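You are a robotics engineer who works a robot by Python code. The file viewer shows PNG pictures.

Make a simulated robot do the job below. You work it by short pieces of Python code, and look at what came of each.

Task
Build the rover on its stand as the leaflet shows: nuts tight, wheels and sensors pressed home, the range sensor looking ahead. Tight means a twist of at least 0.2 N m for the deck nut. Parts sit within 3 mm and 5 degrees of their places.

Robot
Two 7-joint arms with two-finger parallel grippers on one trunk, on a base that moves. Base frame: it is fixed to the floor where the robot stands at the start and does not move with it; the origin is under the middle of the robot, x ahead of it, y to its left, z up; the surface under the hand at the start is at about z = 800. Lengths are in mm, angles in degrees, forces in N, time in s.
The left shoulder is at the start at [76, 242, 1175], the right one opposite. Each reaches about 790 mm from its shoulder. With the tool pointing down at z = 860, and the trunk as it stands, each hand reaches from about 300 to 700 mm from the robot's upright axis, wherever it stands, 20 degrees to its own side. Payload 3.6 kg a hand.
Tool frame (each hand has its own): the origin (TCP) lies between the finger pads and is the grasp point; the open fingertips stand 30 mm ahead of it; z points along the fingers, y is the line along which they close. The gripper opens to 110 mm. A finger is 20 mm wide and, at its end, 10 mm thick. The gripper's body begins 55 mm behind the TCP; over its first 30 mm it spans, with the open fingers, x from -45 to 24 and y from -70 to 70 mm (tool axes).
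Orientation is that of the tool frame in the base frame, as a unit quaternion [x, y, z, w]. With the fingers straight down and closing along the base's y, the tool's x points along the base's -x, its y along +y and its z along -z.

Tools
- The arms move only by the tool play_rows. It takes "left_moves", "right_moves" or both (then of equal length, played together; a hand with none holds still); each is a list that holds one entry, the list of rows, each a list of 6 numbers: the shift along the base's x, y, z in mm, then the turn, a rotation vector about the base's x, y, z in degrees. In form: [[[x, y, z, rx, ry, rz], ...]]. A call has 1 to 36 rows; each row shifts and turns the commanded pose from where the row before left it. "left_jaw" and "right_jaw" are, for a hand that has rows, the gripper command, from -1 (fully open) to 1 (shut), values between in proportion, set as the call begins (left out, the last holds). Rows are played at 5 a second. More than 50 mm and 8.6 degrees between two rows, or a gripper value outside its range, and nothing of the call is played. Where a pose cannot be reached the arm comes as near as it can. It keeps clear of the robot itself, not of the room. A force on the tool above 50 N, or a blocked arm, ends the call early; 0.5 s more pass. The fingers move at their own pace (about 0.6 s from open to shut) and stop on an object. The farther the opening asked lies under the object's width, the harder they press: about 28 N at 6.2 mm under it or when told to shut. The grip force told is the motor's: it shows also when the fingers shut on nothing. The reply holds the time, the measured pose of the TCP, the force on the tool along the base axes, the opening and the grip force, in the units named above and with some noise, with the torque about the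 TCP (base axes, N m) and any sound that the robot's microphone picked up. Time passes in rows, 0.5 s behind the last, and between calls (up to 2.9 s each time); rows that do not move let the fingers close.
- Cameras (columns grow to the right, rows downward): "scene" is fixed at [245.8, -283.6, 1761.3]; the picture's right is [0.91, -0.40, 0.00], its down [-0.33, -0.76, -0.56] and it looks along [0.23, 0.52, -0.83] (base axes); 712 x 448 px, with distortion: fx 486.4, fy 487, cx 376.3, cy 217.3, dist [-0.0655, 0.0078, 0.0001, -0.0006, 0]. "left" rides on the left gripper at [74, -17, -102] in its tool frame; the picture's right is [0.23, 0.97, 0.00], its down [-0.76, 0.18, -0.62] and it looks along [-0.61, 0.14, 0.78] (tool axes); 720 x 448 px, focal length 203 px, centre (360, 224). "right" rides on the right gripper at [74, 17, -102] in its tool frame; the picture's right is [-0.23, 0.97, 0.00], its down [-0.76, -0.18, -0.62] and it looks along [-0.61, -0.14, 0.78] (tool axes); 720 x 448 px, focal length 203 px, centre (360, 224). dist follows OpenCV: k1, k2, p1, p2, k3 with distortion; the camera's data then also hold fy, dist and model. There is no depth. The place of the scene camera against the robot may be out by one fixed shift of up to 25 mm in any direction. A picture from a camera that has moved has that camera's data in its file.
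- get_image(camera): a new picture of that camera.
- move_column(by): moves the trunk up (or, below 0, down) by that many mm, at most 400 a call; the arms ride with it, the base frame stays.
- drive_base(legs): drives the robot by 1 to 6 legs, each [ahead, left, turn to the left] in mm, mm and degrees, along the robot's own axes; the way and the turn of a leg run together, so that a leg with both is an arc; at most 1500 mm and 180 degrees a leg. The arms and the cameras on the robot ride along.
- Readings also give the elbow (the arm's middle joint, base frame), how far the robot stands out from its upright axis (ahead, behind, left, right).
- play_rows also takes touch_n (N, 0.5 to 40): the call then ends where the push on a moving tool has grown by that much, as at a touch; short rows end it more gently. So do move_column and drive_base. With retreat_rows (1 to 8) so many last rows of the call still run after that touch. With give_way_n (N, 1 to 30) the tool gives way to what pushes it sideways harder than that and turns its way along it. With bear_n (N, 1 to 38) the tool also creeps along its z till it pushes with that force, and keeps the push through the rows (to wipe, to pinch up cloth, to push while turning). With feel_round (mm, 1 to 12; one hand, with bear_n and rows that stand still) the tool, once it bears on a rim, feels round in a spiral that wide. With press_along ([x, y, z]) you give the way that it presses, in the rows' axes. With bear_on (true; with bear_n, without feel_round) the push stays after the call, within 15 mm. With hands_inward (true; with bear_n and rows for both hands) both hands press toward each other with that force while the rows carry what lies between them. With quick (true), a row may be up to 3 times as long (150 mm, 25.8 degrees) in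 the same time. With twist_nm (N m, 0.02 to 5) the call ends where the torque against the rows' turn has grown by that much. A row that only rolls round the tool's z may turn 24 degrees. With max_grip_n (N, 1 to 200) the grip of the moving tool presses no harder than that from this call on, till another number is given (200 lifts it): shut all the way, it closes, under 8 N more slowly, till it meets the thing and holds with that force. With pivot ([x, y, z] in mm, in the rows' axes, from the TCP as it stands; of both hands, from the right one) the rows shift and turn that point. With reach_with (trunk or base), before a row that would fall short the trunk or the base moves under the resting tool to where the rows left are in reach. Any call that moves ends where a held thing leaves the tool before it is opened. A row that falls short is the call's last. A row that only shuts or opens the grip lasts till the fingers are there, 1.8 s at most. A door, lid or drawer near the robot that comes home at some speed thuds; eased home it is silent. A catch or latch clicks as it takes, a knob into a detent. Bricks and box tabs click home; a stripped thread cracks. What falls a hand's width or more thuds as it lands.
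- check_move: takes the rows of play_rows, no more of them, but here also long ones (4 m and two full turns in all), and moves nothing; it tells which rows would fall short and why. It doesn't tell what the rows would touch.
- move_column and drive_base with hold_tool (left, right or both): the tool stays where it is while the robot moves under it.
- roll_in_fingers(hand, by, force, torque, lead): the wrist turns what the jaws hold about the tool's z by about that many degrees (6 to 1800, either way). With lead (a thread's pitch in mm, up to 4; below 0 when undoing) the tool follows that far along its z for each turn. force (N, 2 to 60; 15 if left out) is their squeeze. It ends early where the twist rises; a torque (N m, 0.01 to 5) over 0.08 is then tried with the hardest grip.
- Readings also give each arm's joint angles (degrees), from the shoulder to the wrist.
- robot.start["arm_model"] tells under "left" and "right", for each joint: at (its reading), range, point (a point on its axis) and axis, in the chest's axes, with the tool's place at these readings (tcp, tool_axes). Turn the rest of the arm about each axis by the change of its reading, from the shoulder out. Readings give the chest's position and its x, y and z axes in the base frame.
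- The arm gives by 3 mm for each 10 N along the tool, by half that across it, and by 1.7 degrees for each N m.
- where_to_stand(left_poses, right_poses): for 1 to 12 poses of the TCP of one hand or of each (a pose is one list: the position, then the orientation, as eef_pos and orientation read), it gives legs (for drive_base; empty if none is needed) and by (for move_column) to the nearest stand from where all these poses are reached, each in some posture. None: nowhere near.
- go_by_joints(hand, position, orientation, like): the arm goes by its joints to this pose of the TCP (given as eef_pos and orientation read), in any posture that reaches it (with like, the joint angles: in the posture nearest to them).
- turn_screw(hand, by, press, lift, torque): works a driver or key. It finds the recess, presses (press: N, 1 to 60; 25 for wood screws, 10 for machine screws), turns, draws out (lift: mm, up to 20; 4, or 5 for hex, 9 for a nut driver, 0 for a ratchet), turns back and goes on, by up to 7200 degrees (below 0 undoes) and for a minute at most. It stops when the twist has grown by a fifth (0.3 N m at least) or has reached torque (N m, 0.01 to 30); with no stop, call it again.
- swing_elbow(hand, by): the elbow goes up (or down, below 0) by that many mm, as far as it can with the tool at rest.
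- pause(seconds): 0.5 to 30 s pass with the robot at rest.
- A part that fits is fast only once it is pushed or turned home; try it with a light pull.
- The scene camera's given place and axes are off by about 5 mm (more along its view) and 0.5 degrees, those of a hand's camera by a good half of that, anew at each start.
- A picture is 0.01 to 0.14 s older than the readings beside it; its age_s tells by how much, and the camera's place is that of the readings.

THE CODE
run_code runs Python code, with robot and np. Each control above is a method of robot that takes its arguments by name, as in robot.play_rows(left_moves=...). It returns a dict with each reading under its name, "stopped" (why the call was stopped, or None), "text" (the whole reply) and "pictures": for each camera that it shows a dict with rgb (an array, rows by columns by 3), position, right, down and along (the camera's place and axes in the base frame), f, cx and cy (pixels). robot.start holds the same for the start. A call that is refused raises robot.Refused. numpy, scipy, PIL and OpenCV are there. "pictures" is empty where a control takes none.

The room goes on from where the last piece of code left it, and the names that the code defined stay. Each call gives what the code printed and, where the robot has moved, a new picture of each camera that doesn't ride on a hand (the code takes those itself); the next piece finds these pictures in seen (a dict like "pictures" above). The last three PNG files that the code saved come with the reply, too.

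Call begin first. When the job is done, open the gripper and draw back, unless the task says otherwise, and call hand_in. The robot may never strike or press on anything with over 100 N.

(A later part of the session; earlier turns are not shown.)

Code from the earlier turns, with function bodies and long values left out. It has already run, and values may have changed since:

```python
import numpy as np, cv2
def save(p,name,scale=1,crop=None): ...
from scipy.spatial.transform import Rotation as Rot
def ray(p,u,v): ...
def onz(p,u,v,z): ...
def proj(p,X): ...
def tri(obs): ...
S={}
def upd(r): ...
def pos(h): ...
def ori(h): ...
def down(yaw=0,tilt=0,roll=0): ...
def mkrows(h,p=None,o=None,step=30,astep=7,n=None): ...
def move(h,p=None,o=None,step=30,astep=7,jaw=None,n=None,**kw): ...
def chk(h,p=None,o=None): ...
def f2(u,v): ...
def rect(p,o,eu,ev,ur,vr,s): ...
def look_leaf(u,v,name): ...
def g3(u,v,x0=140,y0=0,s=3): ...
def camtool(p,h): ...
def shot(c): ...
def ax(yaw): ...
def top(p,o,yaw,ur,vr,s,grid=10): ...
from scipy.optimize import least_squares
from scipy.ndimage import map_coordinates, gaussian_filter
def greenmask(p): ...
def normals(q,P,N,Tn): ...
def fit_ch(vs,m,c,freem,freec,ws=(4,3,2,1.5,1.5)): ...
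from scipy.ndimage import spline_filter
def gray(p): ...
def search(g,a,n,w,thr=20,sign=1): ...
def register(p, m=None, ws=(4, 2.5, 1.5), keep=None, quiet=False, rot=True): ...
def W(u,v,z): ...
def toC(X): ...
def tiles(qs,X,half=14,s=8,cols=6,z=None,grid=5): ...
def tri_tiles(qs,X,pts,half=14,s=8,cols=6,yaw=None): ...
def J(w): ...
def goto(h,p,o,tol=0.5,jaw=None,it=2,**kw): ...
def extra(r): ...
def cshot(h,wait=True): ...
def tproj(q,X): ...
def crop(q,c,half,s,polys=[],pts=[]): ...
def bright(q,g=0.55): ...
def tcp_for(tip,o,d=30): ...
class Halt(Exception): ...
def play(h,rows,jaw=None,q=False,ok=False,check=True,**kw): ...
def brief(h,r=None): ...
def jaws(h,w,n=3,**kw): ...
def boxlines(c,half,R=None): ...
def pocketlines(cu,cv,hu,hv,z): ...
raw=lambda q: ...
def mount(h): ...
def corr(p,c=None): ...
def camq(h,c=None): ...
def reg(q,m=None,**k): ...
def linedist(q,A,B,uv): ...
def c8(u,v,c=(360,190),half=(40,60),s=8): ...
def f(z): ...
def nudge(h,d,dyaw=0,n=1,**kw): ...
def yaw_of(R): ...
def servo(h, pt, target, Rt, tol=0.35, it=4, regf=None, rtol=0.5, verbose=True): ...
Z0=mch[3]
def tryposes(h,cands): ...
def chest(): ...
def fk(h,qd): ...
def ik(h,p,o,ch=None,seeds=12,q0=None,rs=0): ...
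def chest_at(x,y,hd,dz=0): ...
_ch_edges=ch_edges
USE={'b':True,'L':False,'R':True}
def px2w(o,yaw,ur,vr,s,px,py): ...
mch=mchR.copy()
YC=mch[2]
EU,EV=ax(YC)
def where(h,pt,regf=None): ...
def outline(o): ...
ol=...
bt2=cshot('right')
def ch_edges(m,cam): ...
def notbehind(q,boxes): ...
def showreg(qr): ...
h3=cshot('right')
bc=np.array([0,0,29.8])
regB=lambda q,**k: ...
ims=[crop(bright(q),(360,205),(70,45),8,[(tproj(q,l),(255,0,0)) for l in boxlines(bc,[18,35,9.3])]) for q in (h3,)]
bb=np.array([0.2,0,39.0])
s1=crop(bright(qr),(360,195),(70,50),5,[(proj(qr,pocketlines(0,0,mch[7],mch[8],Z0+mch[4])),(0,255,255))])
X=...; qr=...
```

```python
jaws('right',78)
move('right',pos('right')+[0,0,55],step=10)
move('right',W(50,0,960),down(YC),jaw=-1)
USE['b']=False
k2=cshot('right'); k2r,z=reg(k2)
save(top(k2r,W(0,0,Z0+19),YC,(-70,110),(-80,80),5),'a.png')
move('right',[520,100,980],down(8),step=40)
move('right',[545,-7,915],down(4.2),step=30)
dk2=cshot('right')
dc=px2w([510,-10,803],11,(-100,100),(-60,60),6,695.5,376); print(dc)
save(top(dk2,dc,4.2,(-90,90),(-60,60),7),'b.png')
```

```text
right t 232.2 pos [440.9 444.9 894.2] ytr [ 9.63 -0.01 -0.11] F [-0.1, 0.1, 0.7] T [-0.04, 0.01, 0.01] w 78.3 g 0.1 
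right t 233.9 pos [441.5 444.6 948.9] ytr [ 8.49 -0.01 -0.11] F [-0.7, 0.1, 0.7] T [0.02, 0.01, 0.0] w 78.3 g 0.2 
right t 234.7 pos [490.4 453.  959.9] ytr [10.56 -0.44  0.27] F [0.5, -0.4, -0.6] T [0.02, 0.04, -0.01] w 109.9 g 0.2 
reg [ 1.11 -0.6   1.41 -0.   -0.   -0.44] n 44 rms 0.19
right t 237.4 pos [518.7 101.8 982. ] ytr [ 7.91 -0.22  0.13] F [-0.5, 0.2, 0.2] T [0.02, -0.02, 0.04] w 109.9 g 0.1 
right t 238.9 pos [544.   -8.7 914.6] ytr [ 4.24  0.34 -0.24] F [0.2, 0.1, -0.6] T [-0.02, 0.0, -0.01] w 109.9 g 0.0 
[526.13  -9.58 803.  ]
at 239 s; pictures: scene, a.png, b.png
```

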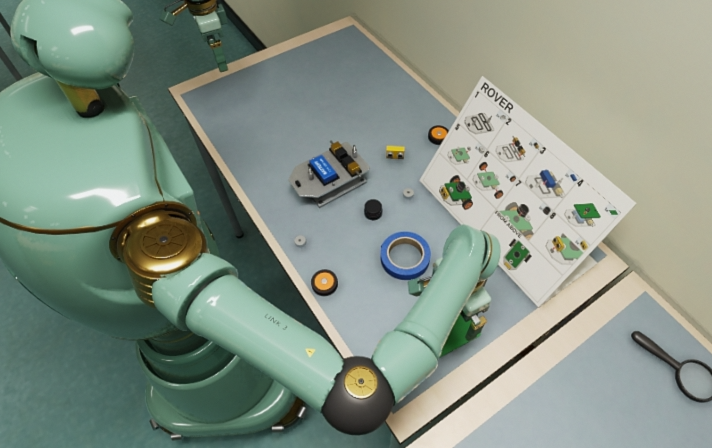

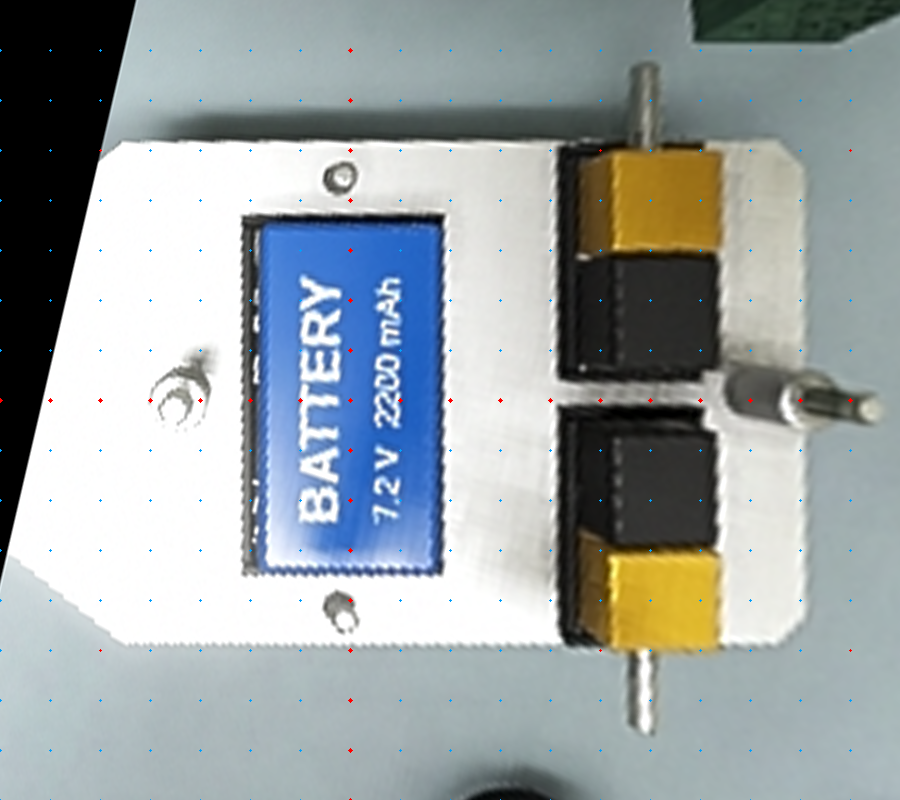

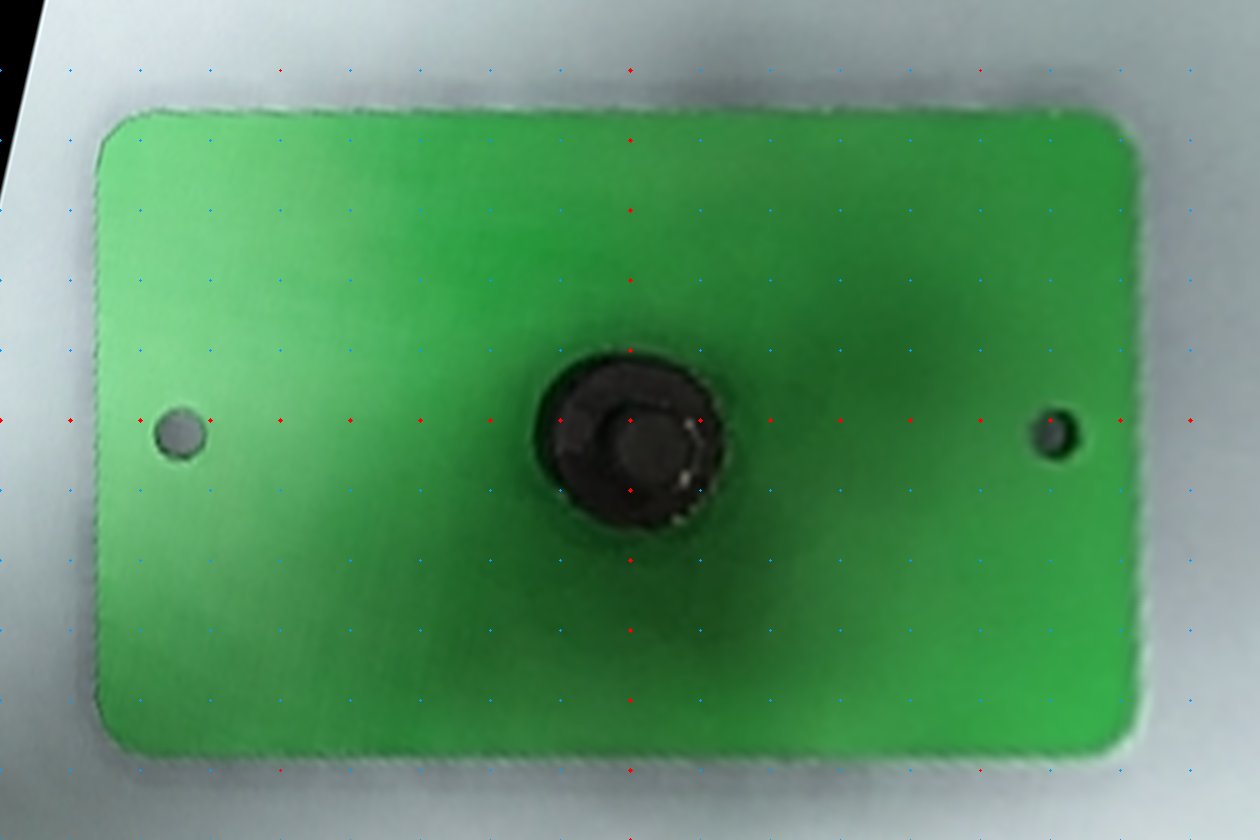

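```python
move('right',[524.5,-11.7,890],down(94.2),jaw=J(44))
goto('right',[524.5,-11.7,862],down(94.2))
dk3=cshot('right'); save(top(dk3,[524.5,-11.7,803.5],4.2,(-90,90),(-60,60),7),'b.png')
```

```text
right t 242.4 pos [527.9 -12.1 890.5] ytr [94.13  0.33  0.15] F [-0.9, -0.4, 1.0] T [0.01, -0.05, 0.0] w 44.1 g 0.0 
right t 244.0 pos [522.8 -12.2 861.1] ytr [94.13 -0.09 -0.24] F [-1.4, -0.1, 0.3] T [0.03, 0.02, -0.01] w 44.1 g 0.1
at 245 s; pictures: scene, b.png
```

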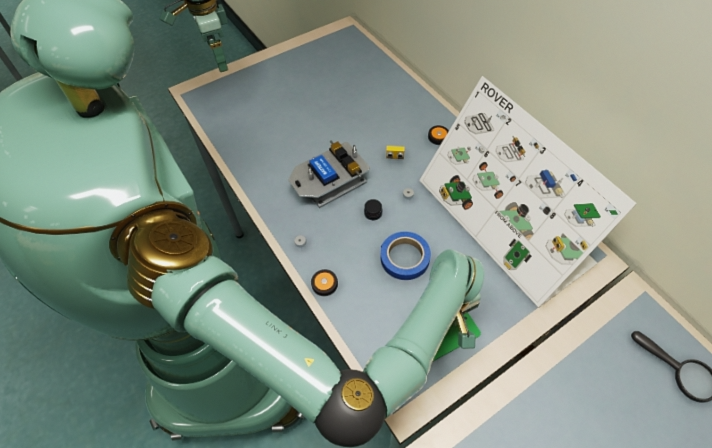

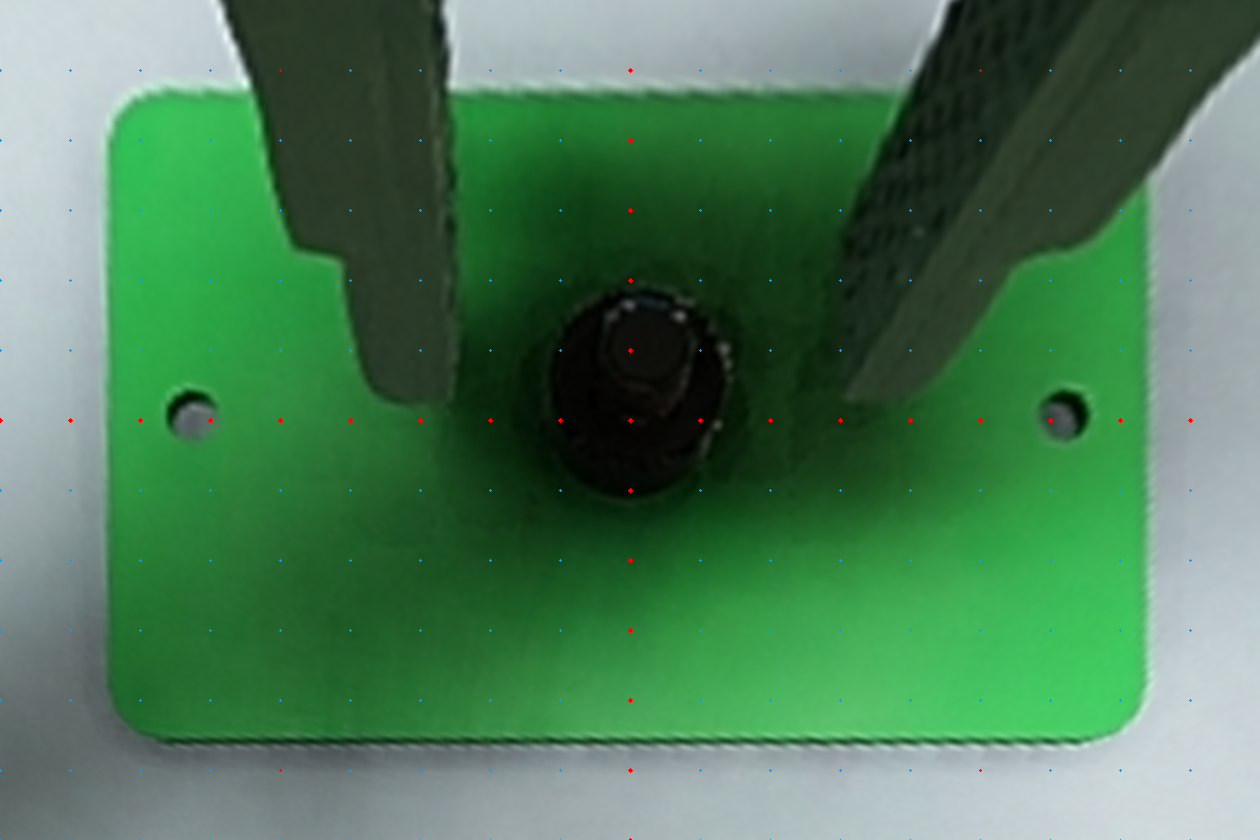

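```python
move('right',[524.2,-11,841],down(94.2),step=6,touch_n=4)
play('right',[[0,0,-1,0,0,0]]*11,touch_n=2.5,ok=True)
nudge('right',[0,0,1.3])
jaws('right',0,max_grip_n=28)
gD=cshot('right'); brief('right')
move('right',pos('right')+[0,0,25],step=6)
gD2=cshot('right')
def toolrect(q,z,xr,yr,s,grid=10):
    # picture laid onto the plane z of the tool; picture's right = tool y, picture's up = tool x
    cq=camq(q['hand']); cq['rgb']=q['rgb']
    im=rect(cq,[0,0,z],np.array([0,1.,0]),np.array([1.,0,0]),yr,xr,s).copy()
    for u in np.arange(np.ceil(yr[0]/grid)*grid,yr[1],grid):
        for v in np.arange(np.ceil(xr[0]/grid)*grid,xr[1],grid):
            cv2.circle(im,(int(round((u-yr[0])*s)),int(round((xr[1]-v)*s))),2 if u==0 or v==0 else 1,(255,0,0) if u==0 or v==0 else (0,160,255),-1)
    return im
save(toolrect(gD2,31.3,(-55,55),(-90,90),8),'a.png')
```

```text
right t 245.7 pos [524.8 -11.  839.7] ytr [94.46  0.08  0.08] F [0.4, -0.2, -0.7] T [-0.01, -0.01, -0.02] w 44.1 g 0.1 
   > stopped in row 10 (right hand): the force on the tool changed by as much as was asked; the commanded pose now lies on the row's line, as far along as the tool got
right t 248.3 pos [524.5  -9.5 833.7] ytr [94.46 -0.    0.  ] F [-1.5, -0.5, 0.8] T [0.02, 0.02, 0.01] w 44.0 g 0.0 STOP
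right t 248.6 pos [524.8  -9.5 834.1] ytr [94.46  0.08  0.08] F [0.5, 0.3, -1.1] T [-0.03, -0.02, -0.01] w 43.9 g 0.1 
right t 249.6 pos [524.  -10.8 835.6] ytr [94.46  0.08  0.08] F [-0.5, 1.1, 0.4] T [0.01, -0.02, -0.04] w 22.8 g 28.3 
right t 250.1 pos [524.  -10.8 835.6] ytr [94.46  0.08  0.08] F [-0.8, -0.5, -0.3] T [0.02, 0.03, 0.01] w 22.8 g 28.2 
right t 251.4 pos [524.6 -10.8 861.5] ytr [94.46  0.08  0.08] F [-0.4, -0.4, -1.0] T [0.01, 0.01, 0.03] w 22.8 g 28.0
at 252 s; pictures: scene, a.png
```

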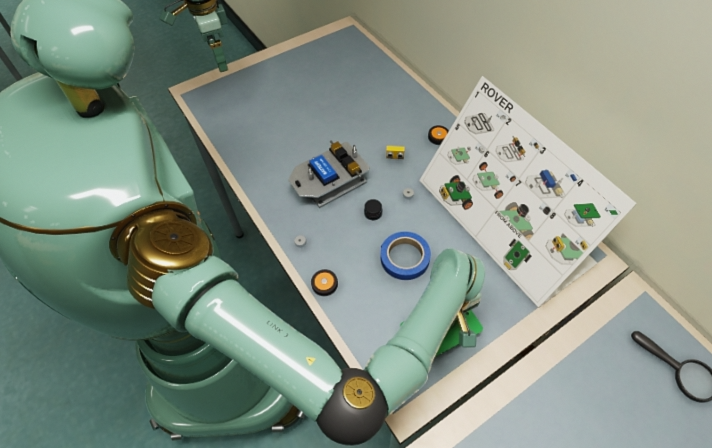

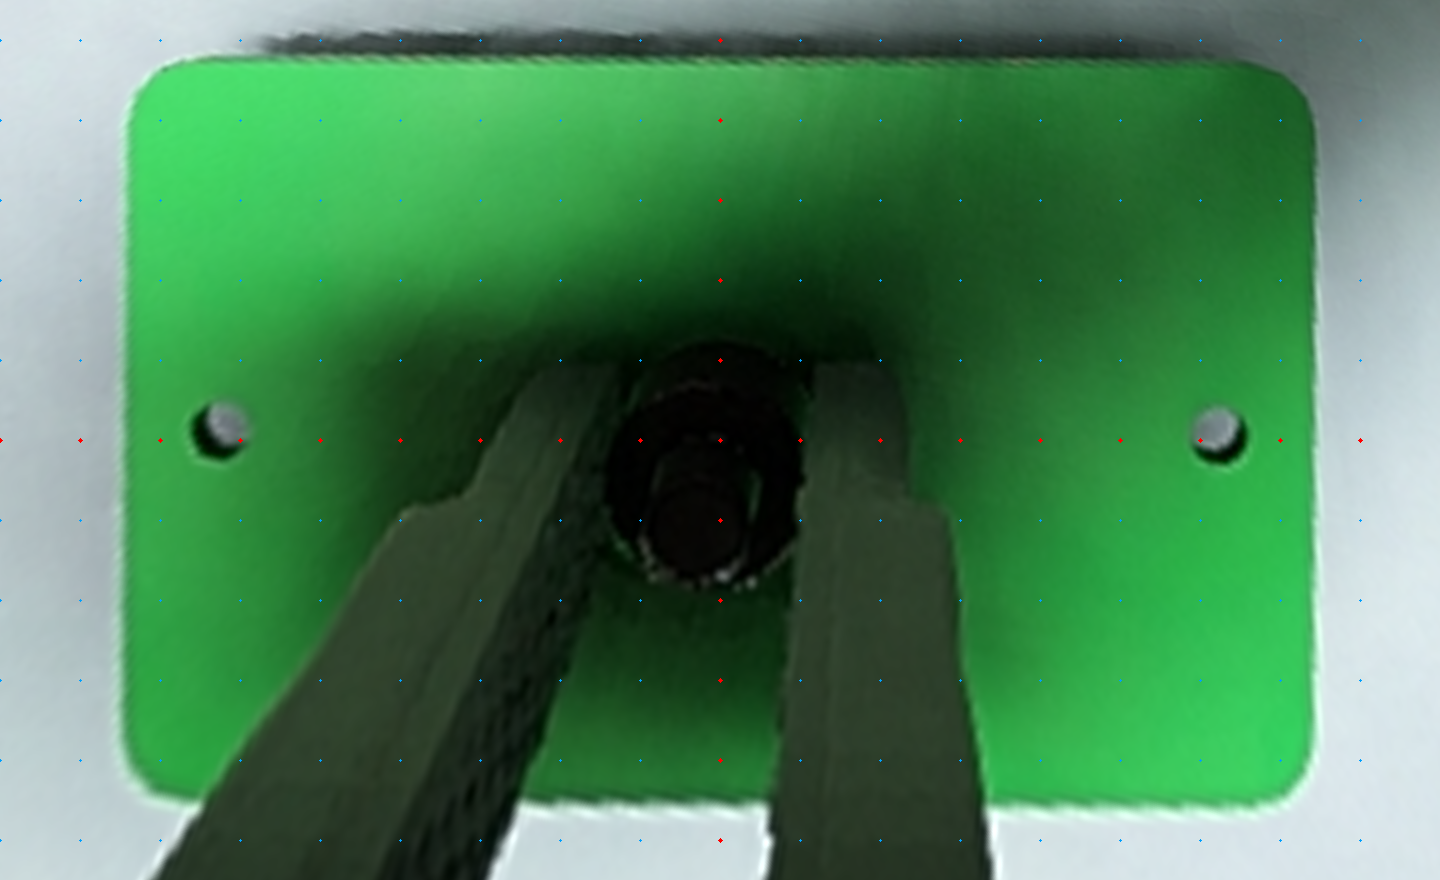

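```python
move('right',pos('right')+[0,0,110],step=20)
move('right',W(28,0,970),down(YC+90),step=30)
move('right',W(28,22,945),down(YC+90),step=12)
dkc=np.array([0.95,-0.1,32.8])
regD=lambda q,**k: reg(q,keep=notbehind(q,[(dkc,[46,74.5,1.5])]),**k)
h4=cshot('right'); qr,z=regD(h4)
ZT=Z0+38.9
def circ(c,r,a=EU,b=EV,n=40):
    t=np.linspace(0,2*np.pi,n)[:,None]; return np.array(c)+r*(np.cos(t)*a+np.sin(t)*b)
P,N,T=ch_edges(mch,qr['position'])
save(crop(qr,(360,160),(180,140),4,[(proj(qr,circ(W(u,0,ZT),2.5)),(255,0,0)) for u in(-34.5,90.5)],[(a,(255,0,0)) for a in proj(qr,P)]),'a.png')
```

```text
right t 253.6 pos [525.3  -9.4 969.4] ytr [94.46  0.08  0.08] F [-0.5, 0.1, -1.5] T [-0.02, 0.0, -0.01] w 22.8 g 27.9 
right t 257.2 pos [469.1 447.5 970. ] ytr [100.39   0.06  -0.25] F [-0.2, -0.4, -0.9] T [-0.04, 0.03, 0.02] w 22.8 g 28.5 
right t 258.1 pos [461.5 470.7 943.4] ytr [100.39   0.26   0.22] F [0.3, 0.3, -1.1] T [0.0, 0.01, -0.02] w 22.8 g 27.7 
reg [ 1.87 -0.73  2.17  0.    0.   -0.64] n 35 rms 0.12
at 259 s; pictures: scene, a.png
```

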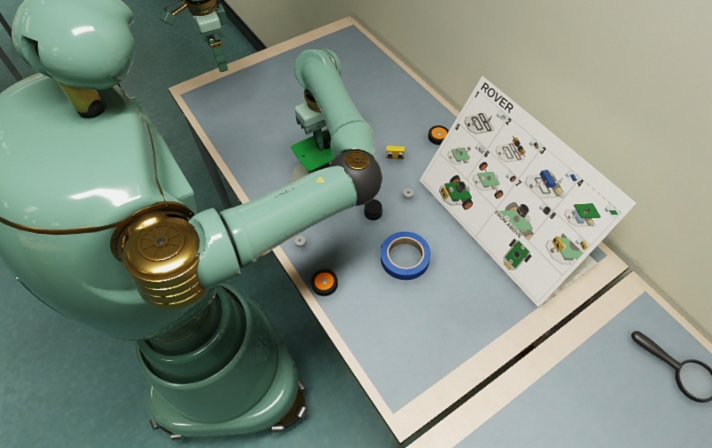

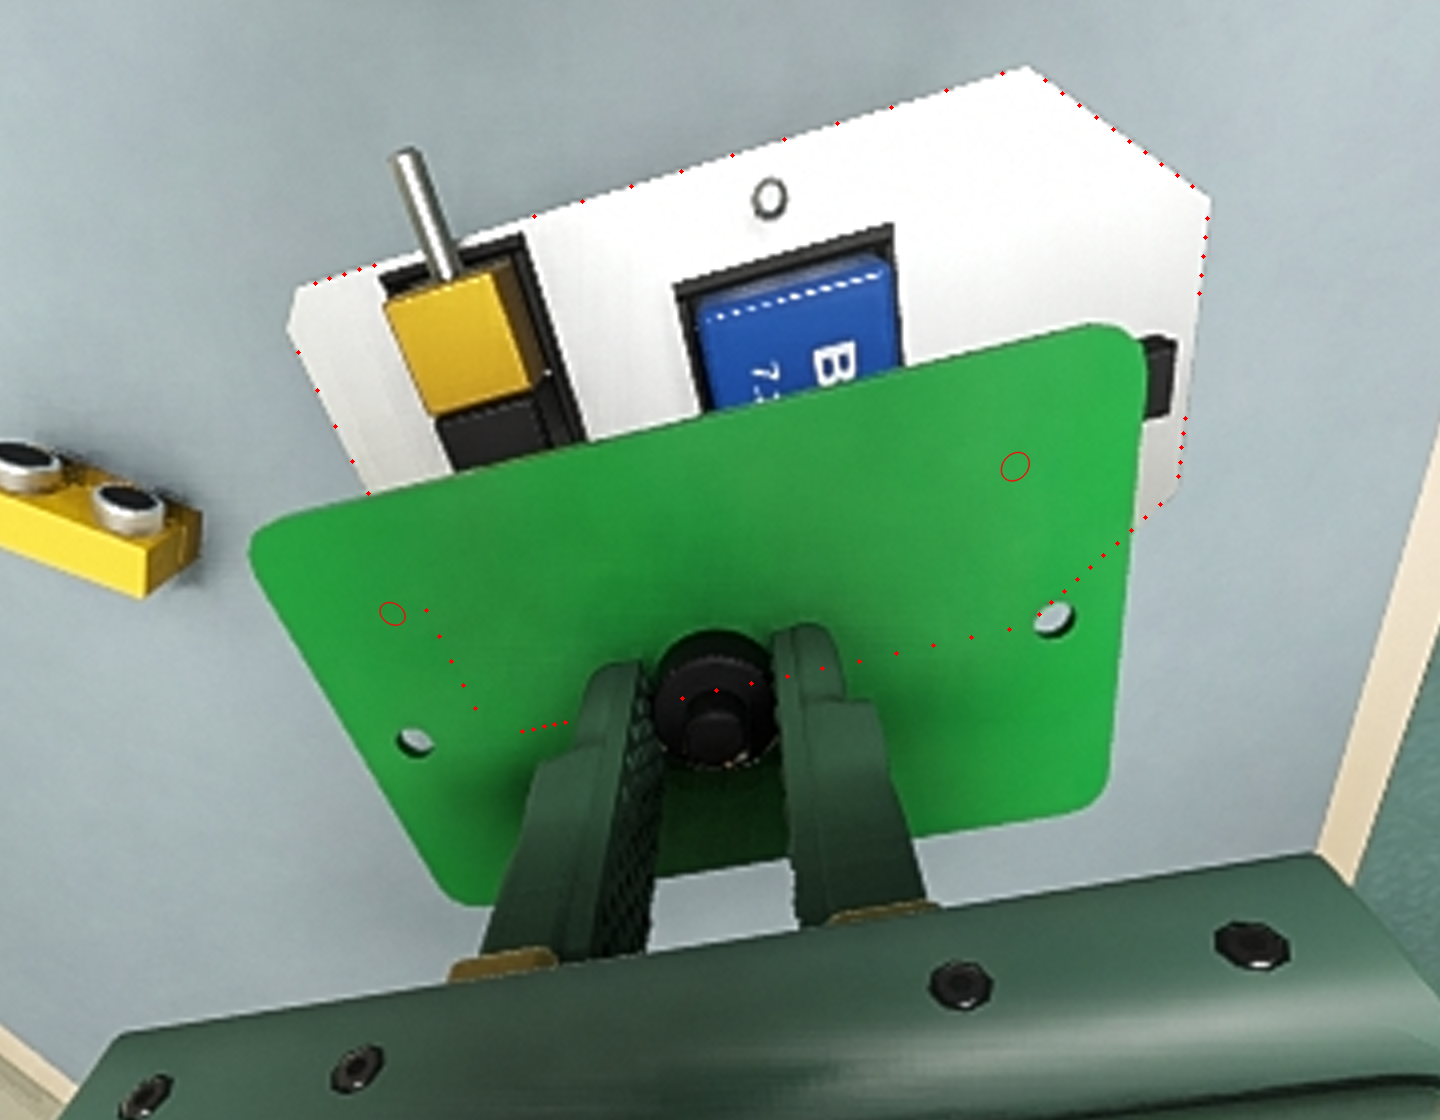

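```python
db=np.array([0.95,-0.1,34.3])
qr=servo('right',db,W(28,0,ZT+6),down(YC+90.3),regf=regD,it=1)
qr=servo('right',db,W(28,0,ZT+2),down(YC+90.3),regf=regD,rtol=0.3)
def holes(qr):
    return np.hstack([crop(qr,proj(qr,W(u,0,ZT))[0],(18,18),14,[(proj(qr,circ(W(u,0,ZT),2.5)),(255,0,0)),(tproj(qr,circ([x,y,31.3],3.7,np.array([1,0,0]),np.array([0,1,0]))),(0,255,255))]) for u,x,y in((90.5,1.25,-62.6),(-34.5,.6,62.4))])
save(holes(qr),'a.png')
```

```text
reg [ 1.89 -0.77  2.1   0.    0.   -0.63] n 35 rms 0.11
  err uvz [  1.22 -20.53 -11.16] rot [-0.22 -0.27  0.98]
reg [ 0.65 -0.54  0.81  0.    0.01 -0.62] n 31 rms 0.13
  err uvz [-1.42  0.41  0.32] rot [ 0.41 -0.05 -0.09]
right t 260.9 pos [469.3 450.5 933.5] ytr [101.45  -0.4    0.12] F [0.1, -0.2, -0.1] T [-0.02, 0.05, -0.01] w 22.8 g 28.2 
reg [ 0.6  -0.47  0.85  0.    0.01 -0.64] n 30 rms 0.09
  err uvz [-1.39  0.35 -3.72] rot [ 0.41 -0.05 -0.08]
reg [-0.44 -0.87  0.43  0.    0.01 -0.62] n 29 rms 0.12
  err uvz [-0.33 -0.27  0.01] rot [ 0.07  0.08 -0.09]
reg [ 1.05 -0.22  0.9  -0.    0.   -0.59] n 29 rms 0.08
  err uvz [ 0.52 -0.2  -0.26] rot [ 0.07  0.09 -0.12]
reg [ 1.17 -0.24  0.93  0.    0.   -0.57] n 28 rms 0.09
  err uvz [ 0.5  -0.19 -0.2 ] rot [ 0.07  0.08 -0.15]
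reg [ 0.84  0.07  1.56  0.    0.   -0.59] n 29 rms 0.08
  err uvz [-0.72  0.14 -0.32] rot [ 0.07  0.08 -0.13]
right t 265.1 pos [468.3 449.8 929.4] ytr [101.45  -0.09  -0.07] F [0.0, 0.0, -0.2] T [0.0, 0.02, -0.01] w 22.8 g 28.4
at 265 s; pictures: scene, a.png
```

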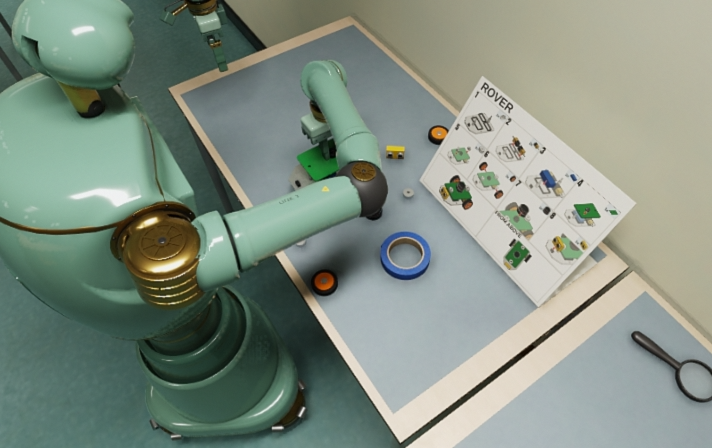

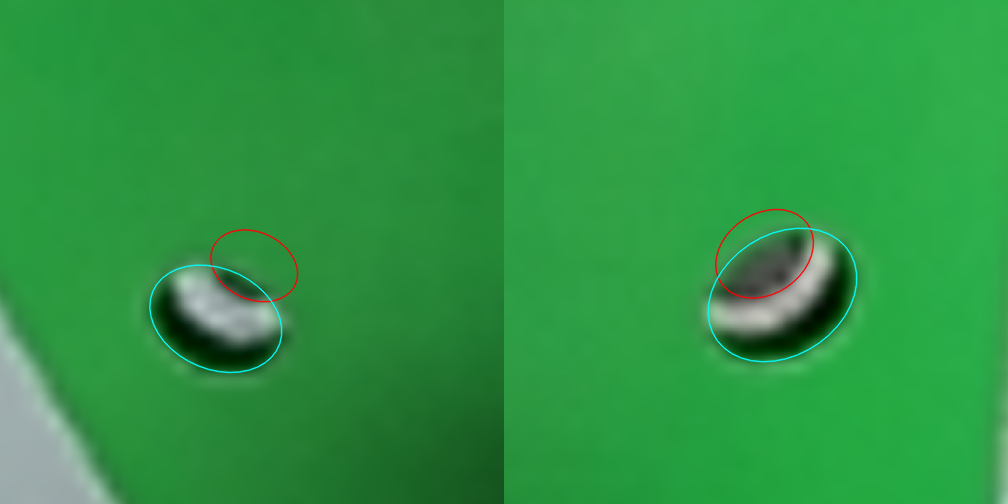

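```python
r=play('right',[list(np.r_[-0.2*EU+[0,0,-1],0,0,0])]*2+[[0,0,-1,0,0,0]]*21,touch_n=3,ok=True)
qr,X=where('right',db,regD)
save(crop(qr,(360,160),(180,140),4),'a.png')
```

```text
> stopped in row 20 (right hand): the force on the tool changed by as much as was asked; the commanded pose now lies on the row's line, as far along as the tool got
right t 269.7 pos [467.5 450.9 912.6] ytr [100.87   0.18   0.15] F [-0.1, -0.1, -0.2] T [-0.03, 0.0, 0.0] w 22.8 g 28.5 STOP
reg [ 1.02 -0.84  0.94  0.    0.01 -0.58] n 30 rms 0.18
part at [ 28.01   0.32 879.23]
at 270 s; pictures: scene, a.png
```

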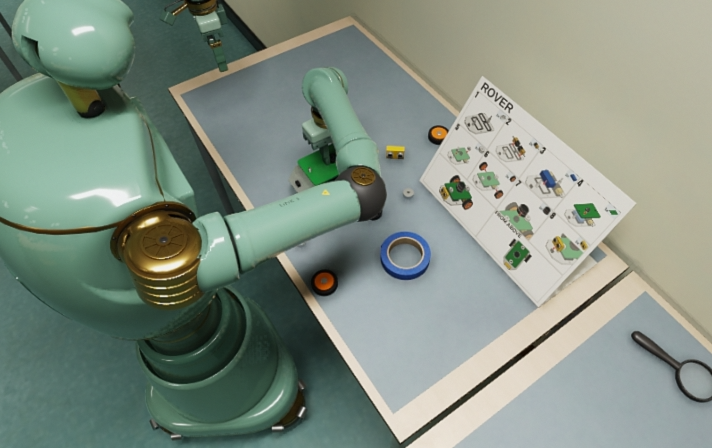

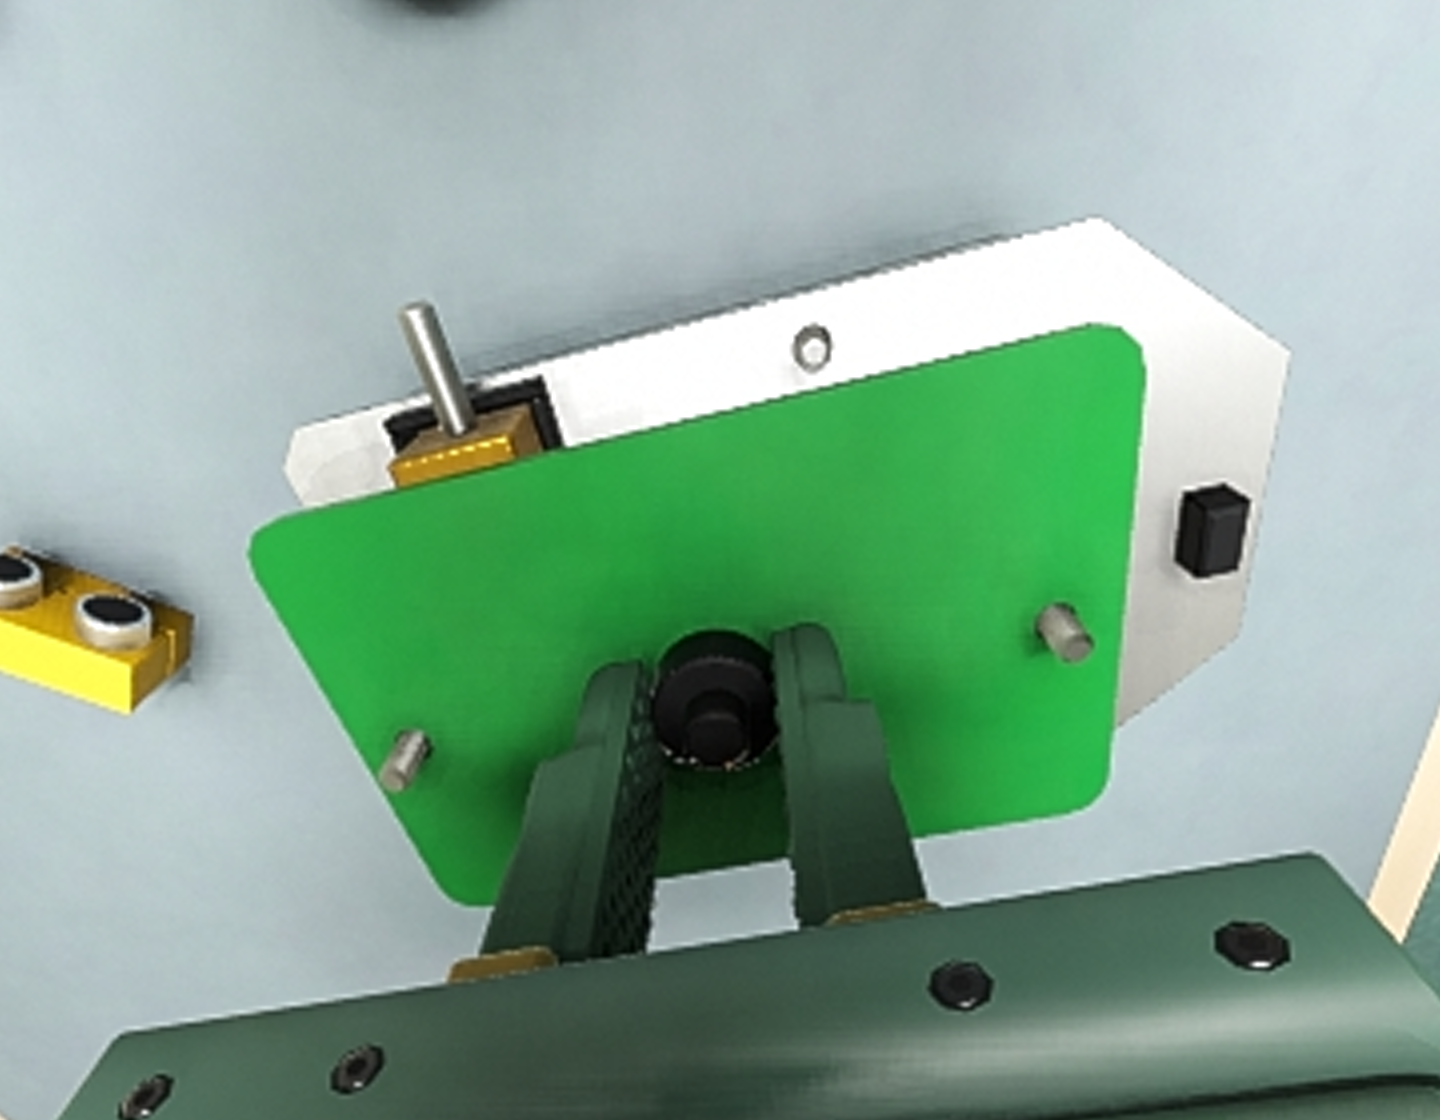

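```python
jaws('right',44)
move('right',pos('right')+[0,0,50],step=10)
mch[:3]=[440.5,444.1,11.0]; YC=mch[2]; EU,EV=ax(YC); OC=np.array([mch[0],mch[1],0])
move('right',W(40,-10,970),down(50),jaw=J(60))
k3=cshot('right')
move('right',[600,340,950],down(40),step=35)
move('right',[620,335,885],down(40),step=20)
n1=cshot('right'); save(top(n1,[620,335,812],0,(-40,40),(-40,40),10),'a.png'); save(n1,'b.png',3,(140,0,600,300)); print(S['right_joint angles'])
```

```text
right t 271.1 pos [468.8 448.  912.8] ytr [100.87   0.1    0.23] F [-0.4, -0.4, -0.5] T [-0.01, 0.02, 0.0] w 44.0 g 0.1 
right t 272.5 pos [468.9 450.6 962.4] ytr [100.87   0.18   0.15] F [-0.2, 0.3, 0.0] T [-0.02, -0.03, -0.02] w 44.0 g 0.2 
right t 274.4 pos [481.3 441.9 969.5] ytr [50.05 -0.1  -0.21] F [0.3, 0.3, 0.7] T [0.02, -0.01, -0.02] w 59.6 g 0.1 
right t 276.4 pos [600.3 339.6 949.9] ytr [40.13  0.04  0.11] F [-0.6, 0.8, -0.2] T [0.01, -0.01, -0.01] w 59.6 g 0.0 
right t 277.5 pos [618.9 335.2 886.1] ytr [40.13 -0.11  0.04] F [0.7, -0.5, 0.5] T [-0.02, 0.02, -0.01] w 59.6 g 0.0 
[90.0, 15.6, -93.0, 58.4, 114.8, -97.0, 44.2]
at 278 s; pictures: scene, a.png, b.png
```

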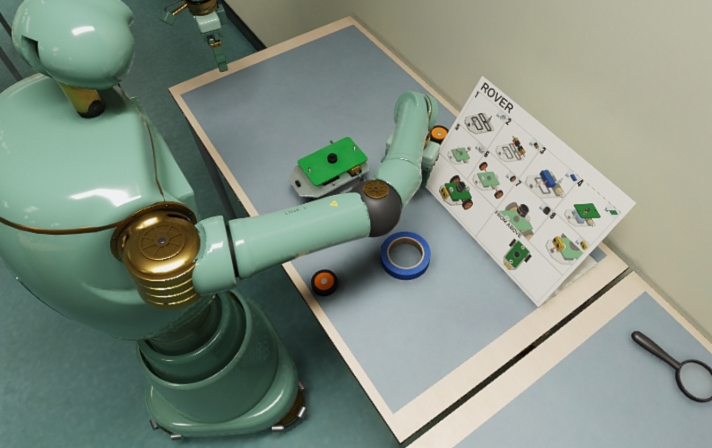

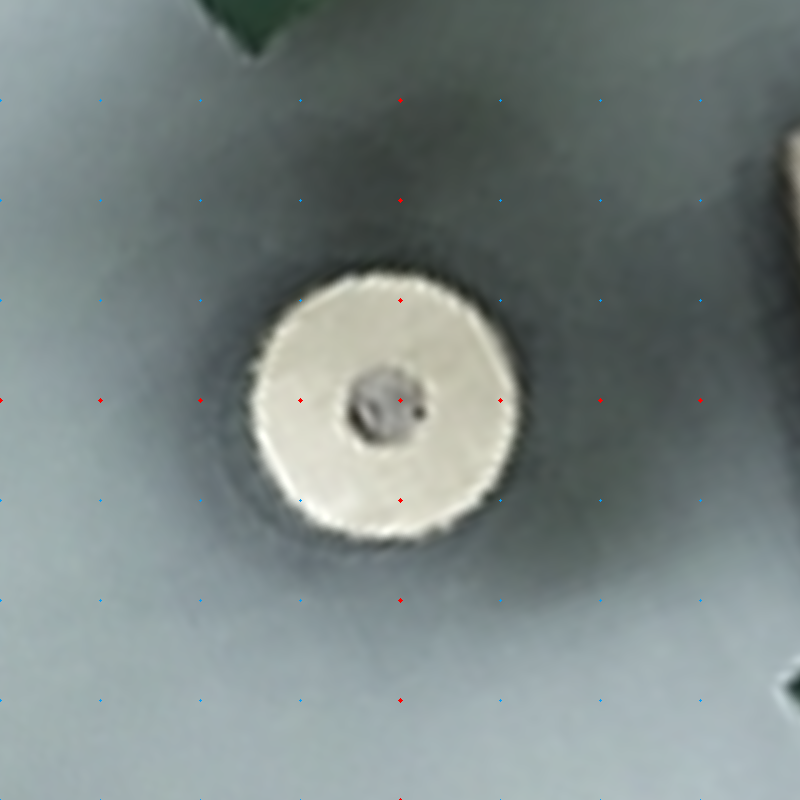

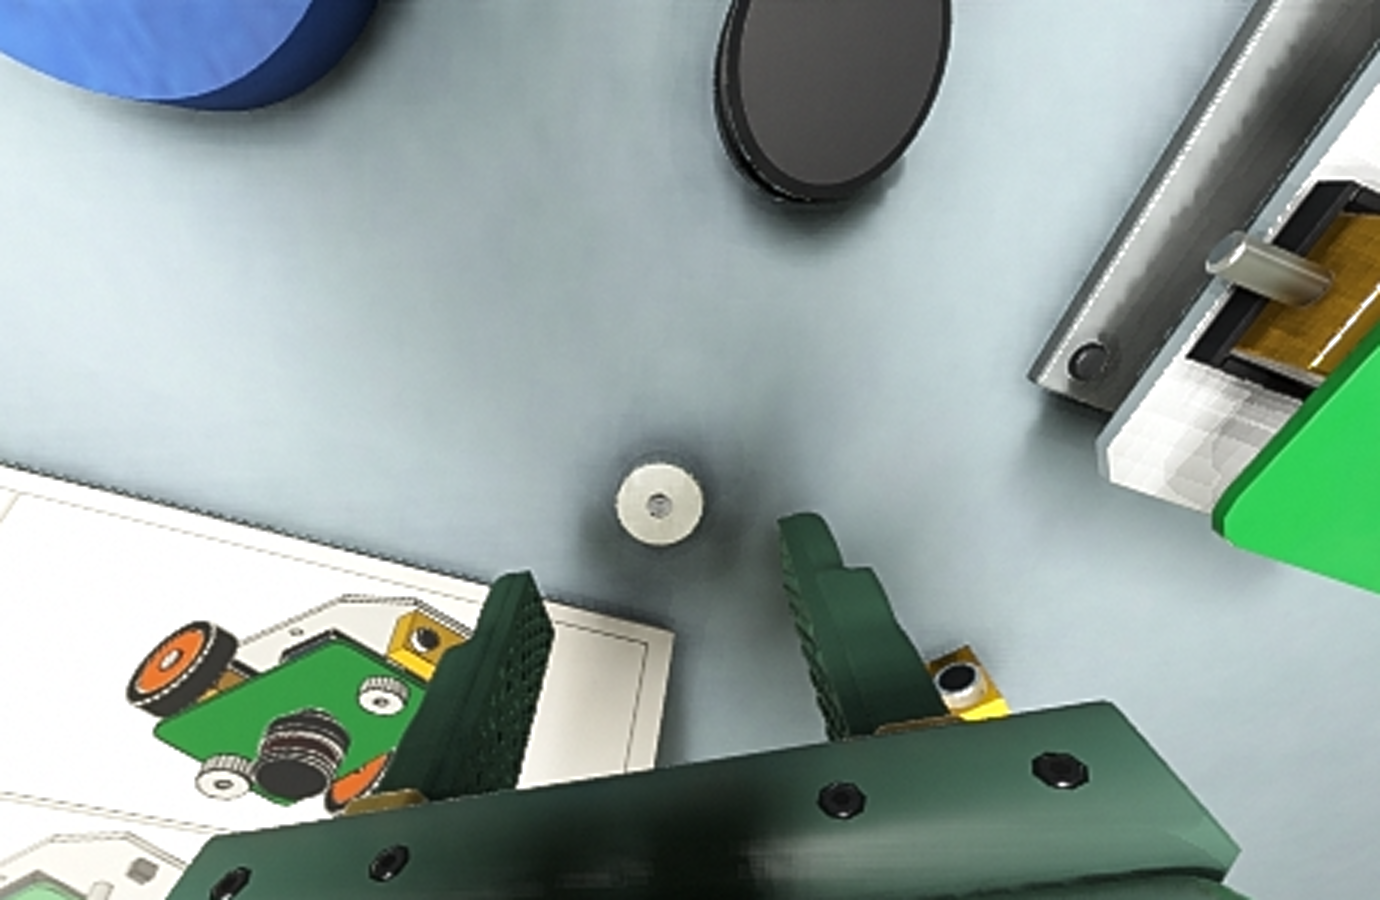

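```python
def fitcircle(q,c,r,a=np.array([1.,0,0]),b=np.array([0,1.,0]),sign=-1,ws=(4,2,1.5),thr=6,freer=True,sel=None,g=None):
    # sign -1: brighter inside
    z=np.array([0,0,r],float); t=np.linspace(0,2*np.pi,48,endpoint=False)
    if sel is not None: t=t[sel(t)]
    N=np.cos(t)[:,None]*a+np.sin(t)[:,None]*b; T=-np.sin(t)[:,None]*a+np.cos(t)[:,None]*b
    mk=lambda z: np.array(c)+z[0]*a+z[1]*b+(z[2] if freer else r)*N
    gm=greenmask(q)
    for w in ws:
        p,n=normals(q,mk(z),N,T); e,ok=search(gray(q) if g is None else g,p,n,w,thr=thr,sign=sign)
        s=least_squares(lambda z:(((proj(q,mk(z))-e)*n).sum(1))[ok],z,loss='soft_l1',f_scale=.3); z=s.x
    C=np.array(c)+z[0]*a+z[1]*b
    print('circle',C,'r %.2f n %d rms %.2f'%(z[2],ok.sum(),np.median(abs(s.fun))*1.48)); return C,z[2]
goto('right',[618.6,334.4,855],down(25),jaw=J(44),step=15)
n2=cshot('right'); C,r_=fitcircle(n2,[618.6,334.4,812.3],13.2)
save(crop(n2,proj(n2,C)[0],(40,40),8,[(proj(n2,circ(C,r_)),(255,0,0))]),'a.png')
assert np.linalg.norm(C[:2]-[618.6,334.4])<3
move('right',[C[0],C[1],840],down(25),step=5,touch_n=4)
play('right',[[0,0,-1,0,0,0]]*13,touch_n=2.5,ok=True)
nudge('right',[0,0,2.5])
jaws('right',0,max_grip_n=28)
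move('right',pos('right')+[0,0,30],step=8)
gN=cshot('right'); save(toolrect(gN,20.5,(-30,30),(-35,35),12,5),'b.png')
```

```text
right t 280.2 pos [617.5 335.3 854.6] ytr [25.41 -0.04  0.36] F [-0.4, 0.1, 0.2] T [-0.02, 0.0, -0.02] w 43.9 g 0.1 
circle [617.38 334.41 812.3 ] r 13.15 n 48 rms 0.14
right t 281.8 pos [617.2 333.2 839.7] ytr [24.82  0.02  0.11] F [0.7, -0.4, 0.4] T [0.03, 0.01, 0.0] w 43.9 g 0.0 
   > stopped in row 13 (right hand): the force on the tool changed by as much as was asked; the commanded pose now lies on the row's line, as far along as the tool got
right t 284.9 pos [620.2 334.5 830.7] ytr [24.82 -0.    0.  ] F [0.1, -0.7, 0.2] T [-0.07, 0.02, 0.03] w 43.9 g 0.5 STOP
right t 285.4 pos [617.9 334.9 832. ] ytr [24.82  0.02  0.11] F [0.1, -0.1, 0.9] T [0.0, -0.02, -0.02] w 43.9 g 0.1 
right t 286.4 pos [617.9 335.3 831.8] ytr [24.82  0.02  0.11] F [-0.1, -1.0, 0.5] T [-0.04, -0.03, -0.02] w 24.6 g 28.4 
right t 287.6 pos [619.5 334.8 863. ] ytr [24.82  0.02  0.11] F [0.5, -0.1, 0.0] T [0.01, 0.02, -0.01] w 24.6 g 28.3
at 288 s; pictures: scene, a.png, b.png
```

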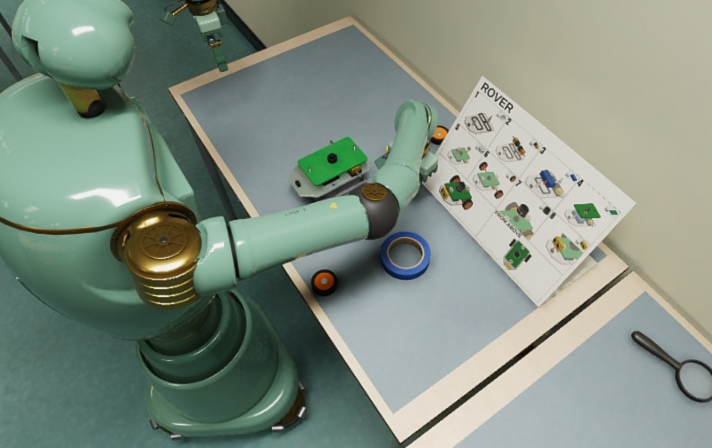

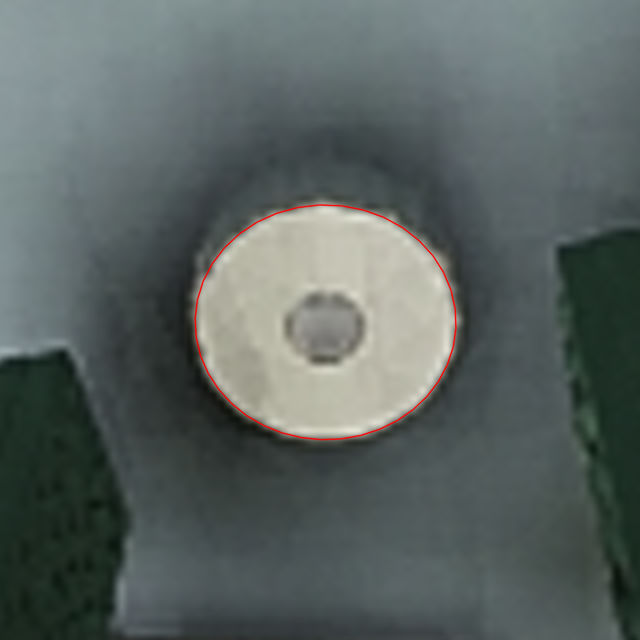

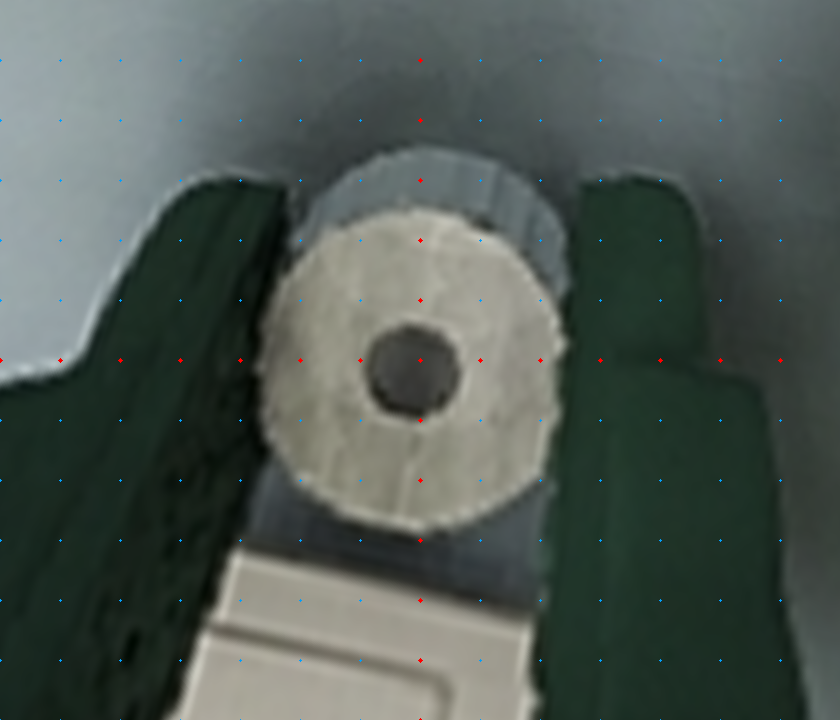

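```python
move('right',pos('right')+[-15,0,95],step=20)
move('right',W(90.5,35,945),down(YC+90),step=25)
h5=cshot('right')
ZD=Z0+25.6
DK=np.array([28,0,0,74.5,46,ZD])
def deck_edges(d,cam):
    cu,cv,dy,hu,hv,z=d; eu,ev=ax(YC+dy); C=W(cu,cv,z); P=[];N=[];T=[]
    for n,t,a,b,k in[(eu,ev,hu,hv,14),(-eu,ev,hu,hv,14),(ev,eu,hv,hu,20),(-ev,eu,hv,hu,20)]:
        dz=-3 if (cam-(C+n*a))@n>0 else 0
        for s in np.linspace(-1,1,k): P.append(C+n*a+t*s*(b-11)+[0,0,dz]);N.append(-n);T.append(t)
    return np.array(P),np.array(N),np.array(T)
def gness(p):
    if 'gn' not in p:
        a=p['rgb'].astype(float); p['gn']=spline_filter(gaussian_filter(a[...,1]-(a[...,0]+a[...,2])/2,0.6),3,mode='nearest')
    return p['gn']
def rness(p):
    if 'rn' not in p: p['rn']=spline_filter(gaussian_filter(-p['rgb'][...,0].astype(float),0.6),3,mode='nearest')
    return p['rn']
def handboxes(q,w=None):
    w=q.get('w',30); return [((0,s*(w/2+8),-12),[11,9,43]) for s in(-1,1)]+[((-10,0,-75),[35,72,22])]
_cs=cshot
def cshot(h,wait=True):
    q=_cs(h,wait); q['w']=S[h+'_grip_width']; return q
h5['w']=24.6;k3['w']=59.6
def deck_obs(q,d,w,keep):
    P,N,T=deck_edges(d,q['position']); a,n=normals(q,P,N,T); e,ok=search(rness(q),a,n,w,thr=10)
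    inside=map_coordinates(gness(q),(e+2.5*n).T[::-1],order=1,mode='nearest'); outside=map_coordinates(gness(q),(e-3*n).T[::-1],order=1,mode='nearest')
    ok&=(inside>25)&(outside<18)&keep(P,a); return P,e,n,ok
def fitdeck(qs,d,free=(0,1,2,3,4),boxes=[]):
    d=d.copy(); free=list(free)
    for w in(4,2.5,1.5):
        obs=[(q,)+deck_obs(q,d,w,notbehind(q,handboxes(q)+boxes)) for q in qs]
        def f(z):
            dd=d.copy(); dd[free]=z
            return np.concatenate([((proj(q,deck_edges(dd,q['position'])[0])-e)*n).sum(1)[ok] for q,P,e,n,ok in obs])
        s=least_squares(f,d[free],loss='soft_l1',f_scale=.3); d[free]=s.x
    print('deck',d,len(s.fun),'rms %.2f'%(np.median(abs(s.fun))*1.48)); return d
def deckhull(q): 
    H=cv2.convexHull(proj(q,np.vstack(boxlines(W(28,0,ZD-1.5),[76,47.5,2],Rot.from_euler('z',YC,degrees=True)))).astype(np.float32))
    return lambda P,a: np.array([cv2.pointPolygonTest(H,(float(x),float(y)),True)<-2 for x,y in a])
def regO(q,boxes=[],**k):
    k1_=notbehind(q,handboxes(q)+boxes); k2_=deckhull(q)
    return reg(q,keep=lambda P,a:k1_(P,a)&k2_(P,a),**k)
nutbox=[((0,0,25.5),[13.5,13.5,6.5])]
k3r,_=regO(k3); h5r,_=regO(h5,nutbox)
for q in (k3r,h5r): fitdeck([q],DK)
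DK=fitdeck([k3r,h5r],DK)
ims=[crop(q,proj(q,W(u,0,ZT))[0],(18,18),10,[(proj(q,circ(W(u,0,ZT),2.5)),(255,0,0)),(proj(q,circ(W(u,0,ZD),2.5)),(255,255,0))]) for q in(k3r,h5r) for u in(90.5,-34.5)]
save(np.hstack(ims),'a.png'); save(crop(h5r,(400,150),(220,140),3,[],[(a,(255,0,0)) for a in proj(h5r,np.vstack([deck_edges(DK,h5r['position'])[0],outline(ol)[0]]))]),'b.png')
```

```text
right t 289.5 pos [605.4 334.1 957.9] ytr [24.82  0.02  0.11] F [0.1, -0.1, 0.0] T [0.03, 0.02, 0.0] w 24.6 g 27.9 
right t 292.1 pos [521.1 495.2 944.3] ytr [101.28  -0.16   0.02] F [0.1, -0.5, -0.8] T [-0.02, 0.0, -0.02] w 24.6 g 27.8 
reg [-0.3  -0.64  1.48  0.    0.   -0.04] n 39 rms 0.18
reg [-0.63  1.28  0.9   0.    0.   -0.02] n 19 rms 0.12
deck [ 28.38   0.66  -0.29  74.68  46.32 881.04] 52 rms 0.13
deck [ 27.63   0.47  -0.3   74.56  46.26 881.04] 56 rms 0.14
deck [ 27.87   0.52  -0.3   74.41  46.29 881.04] 108 rms 0.30
at 293 s; pictures: scene, a.png, b.png
```

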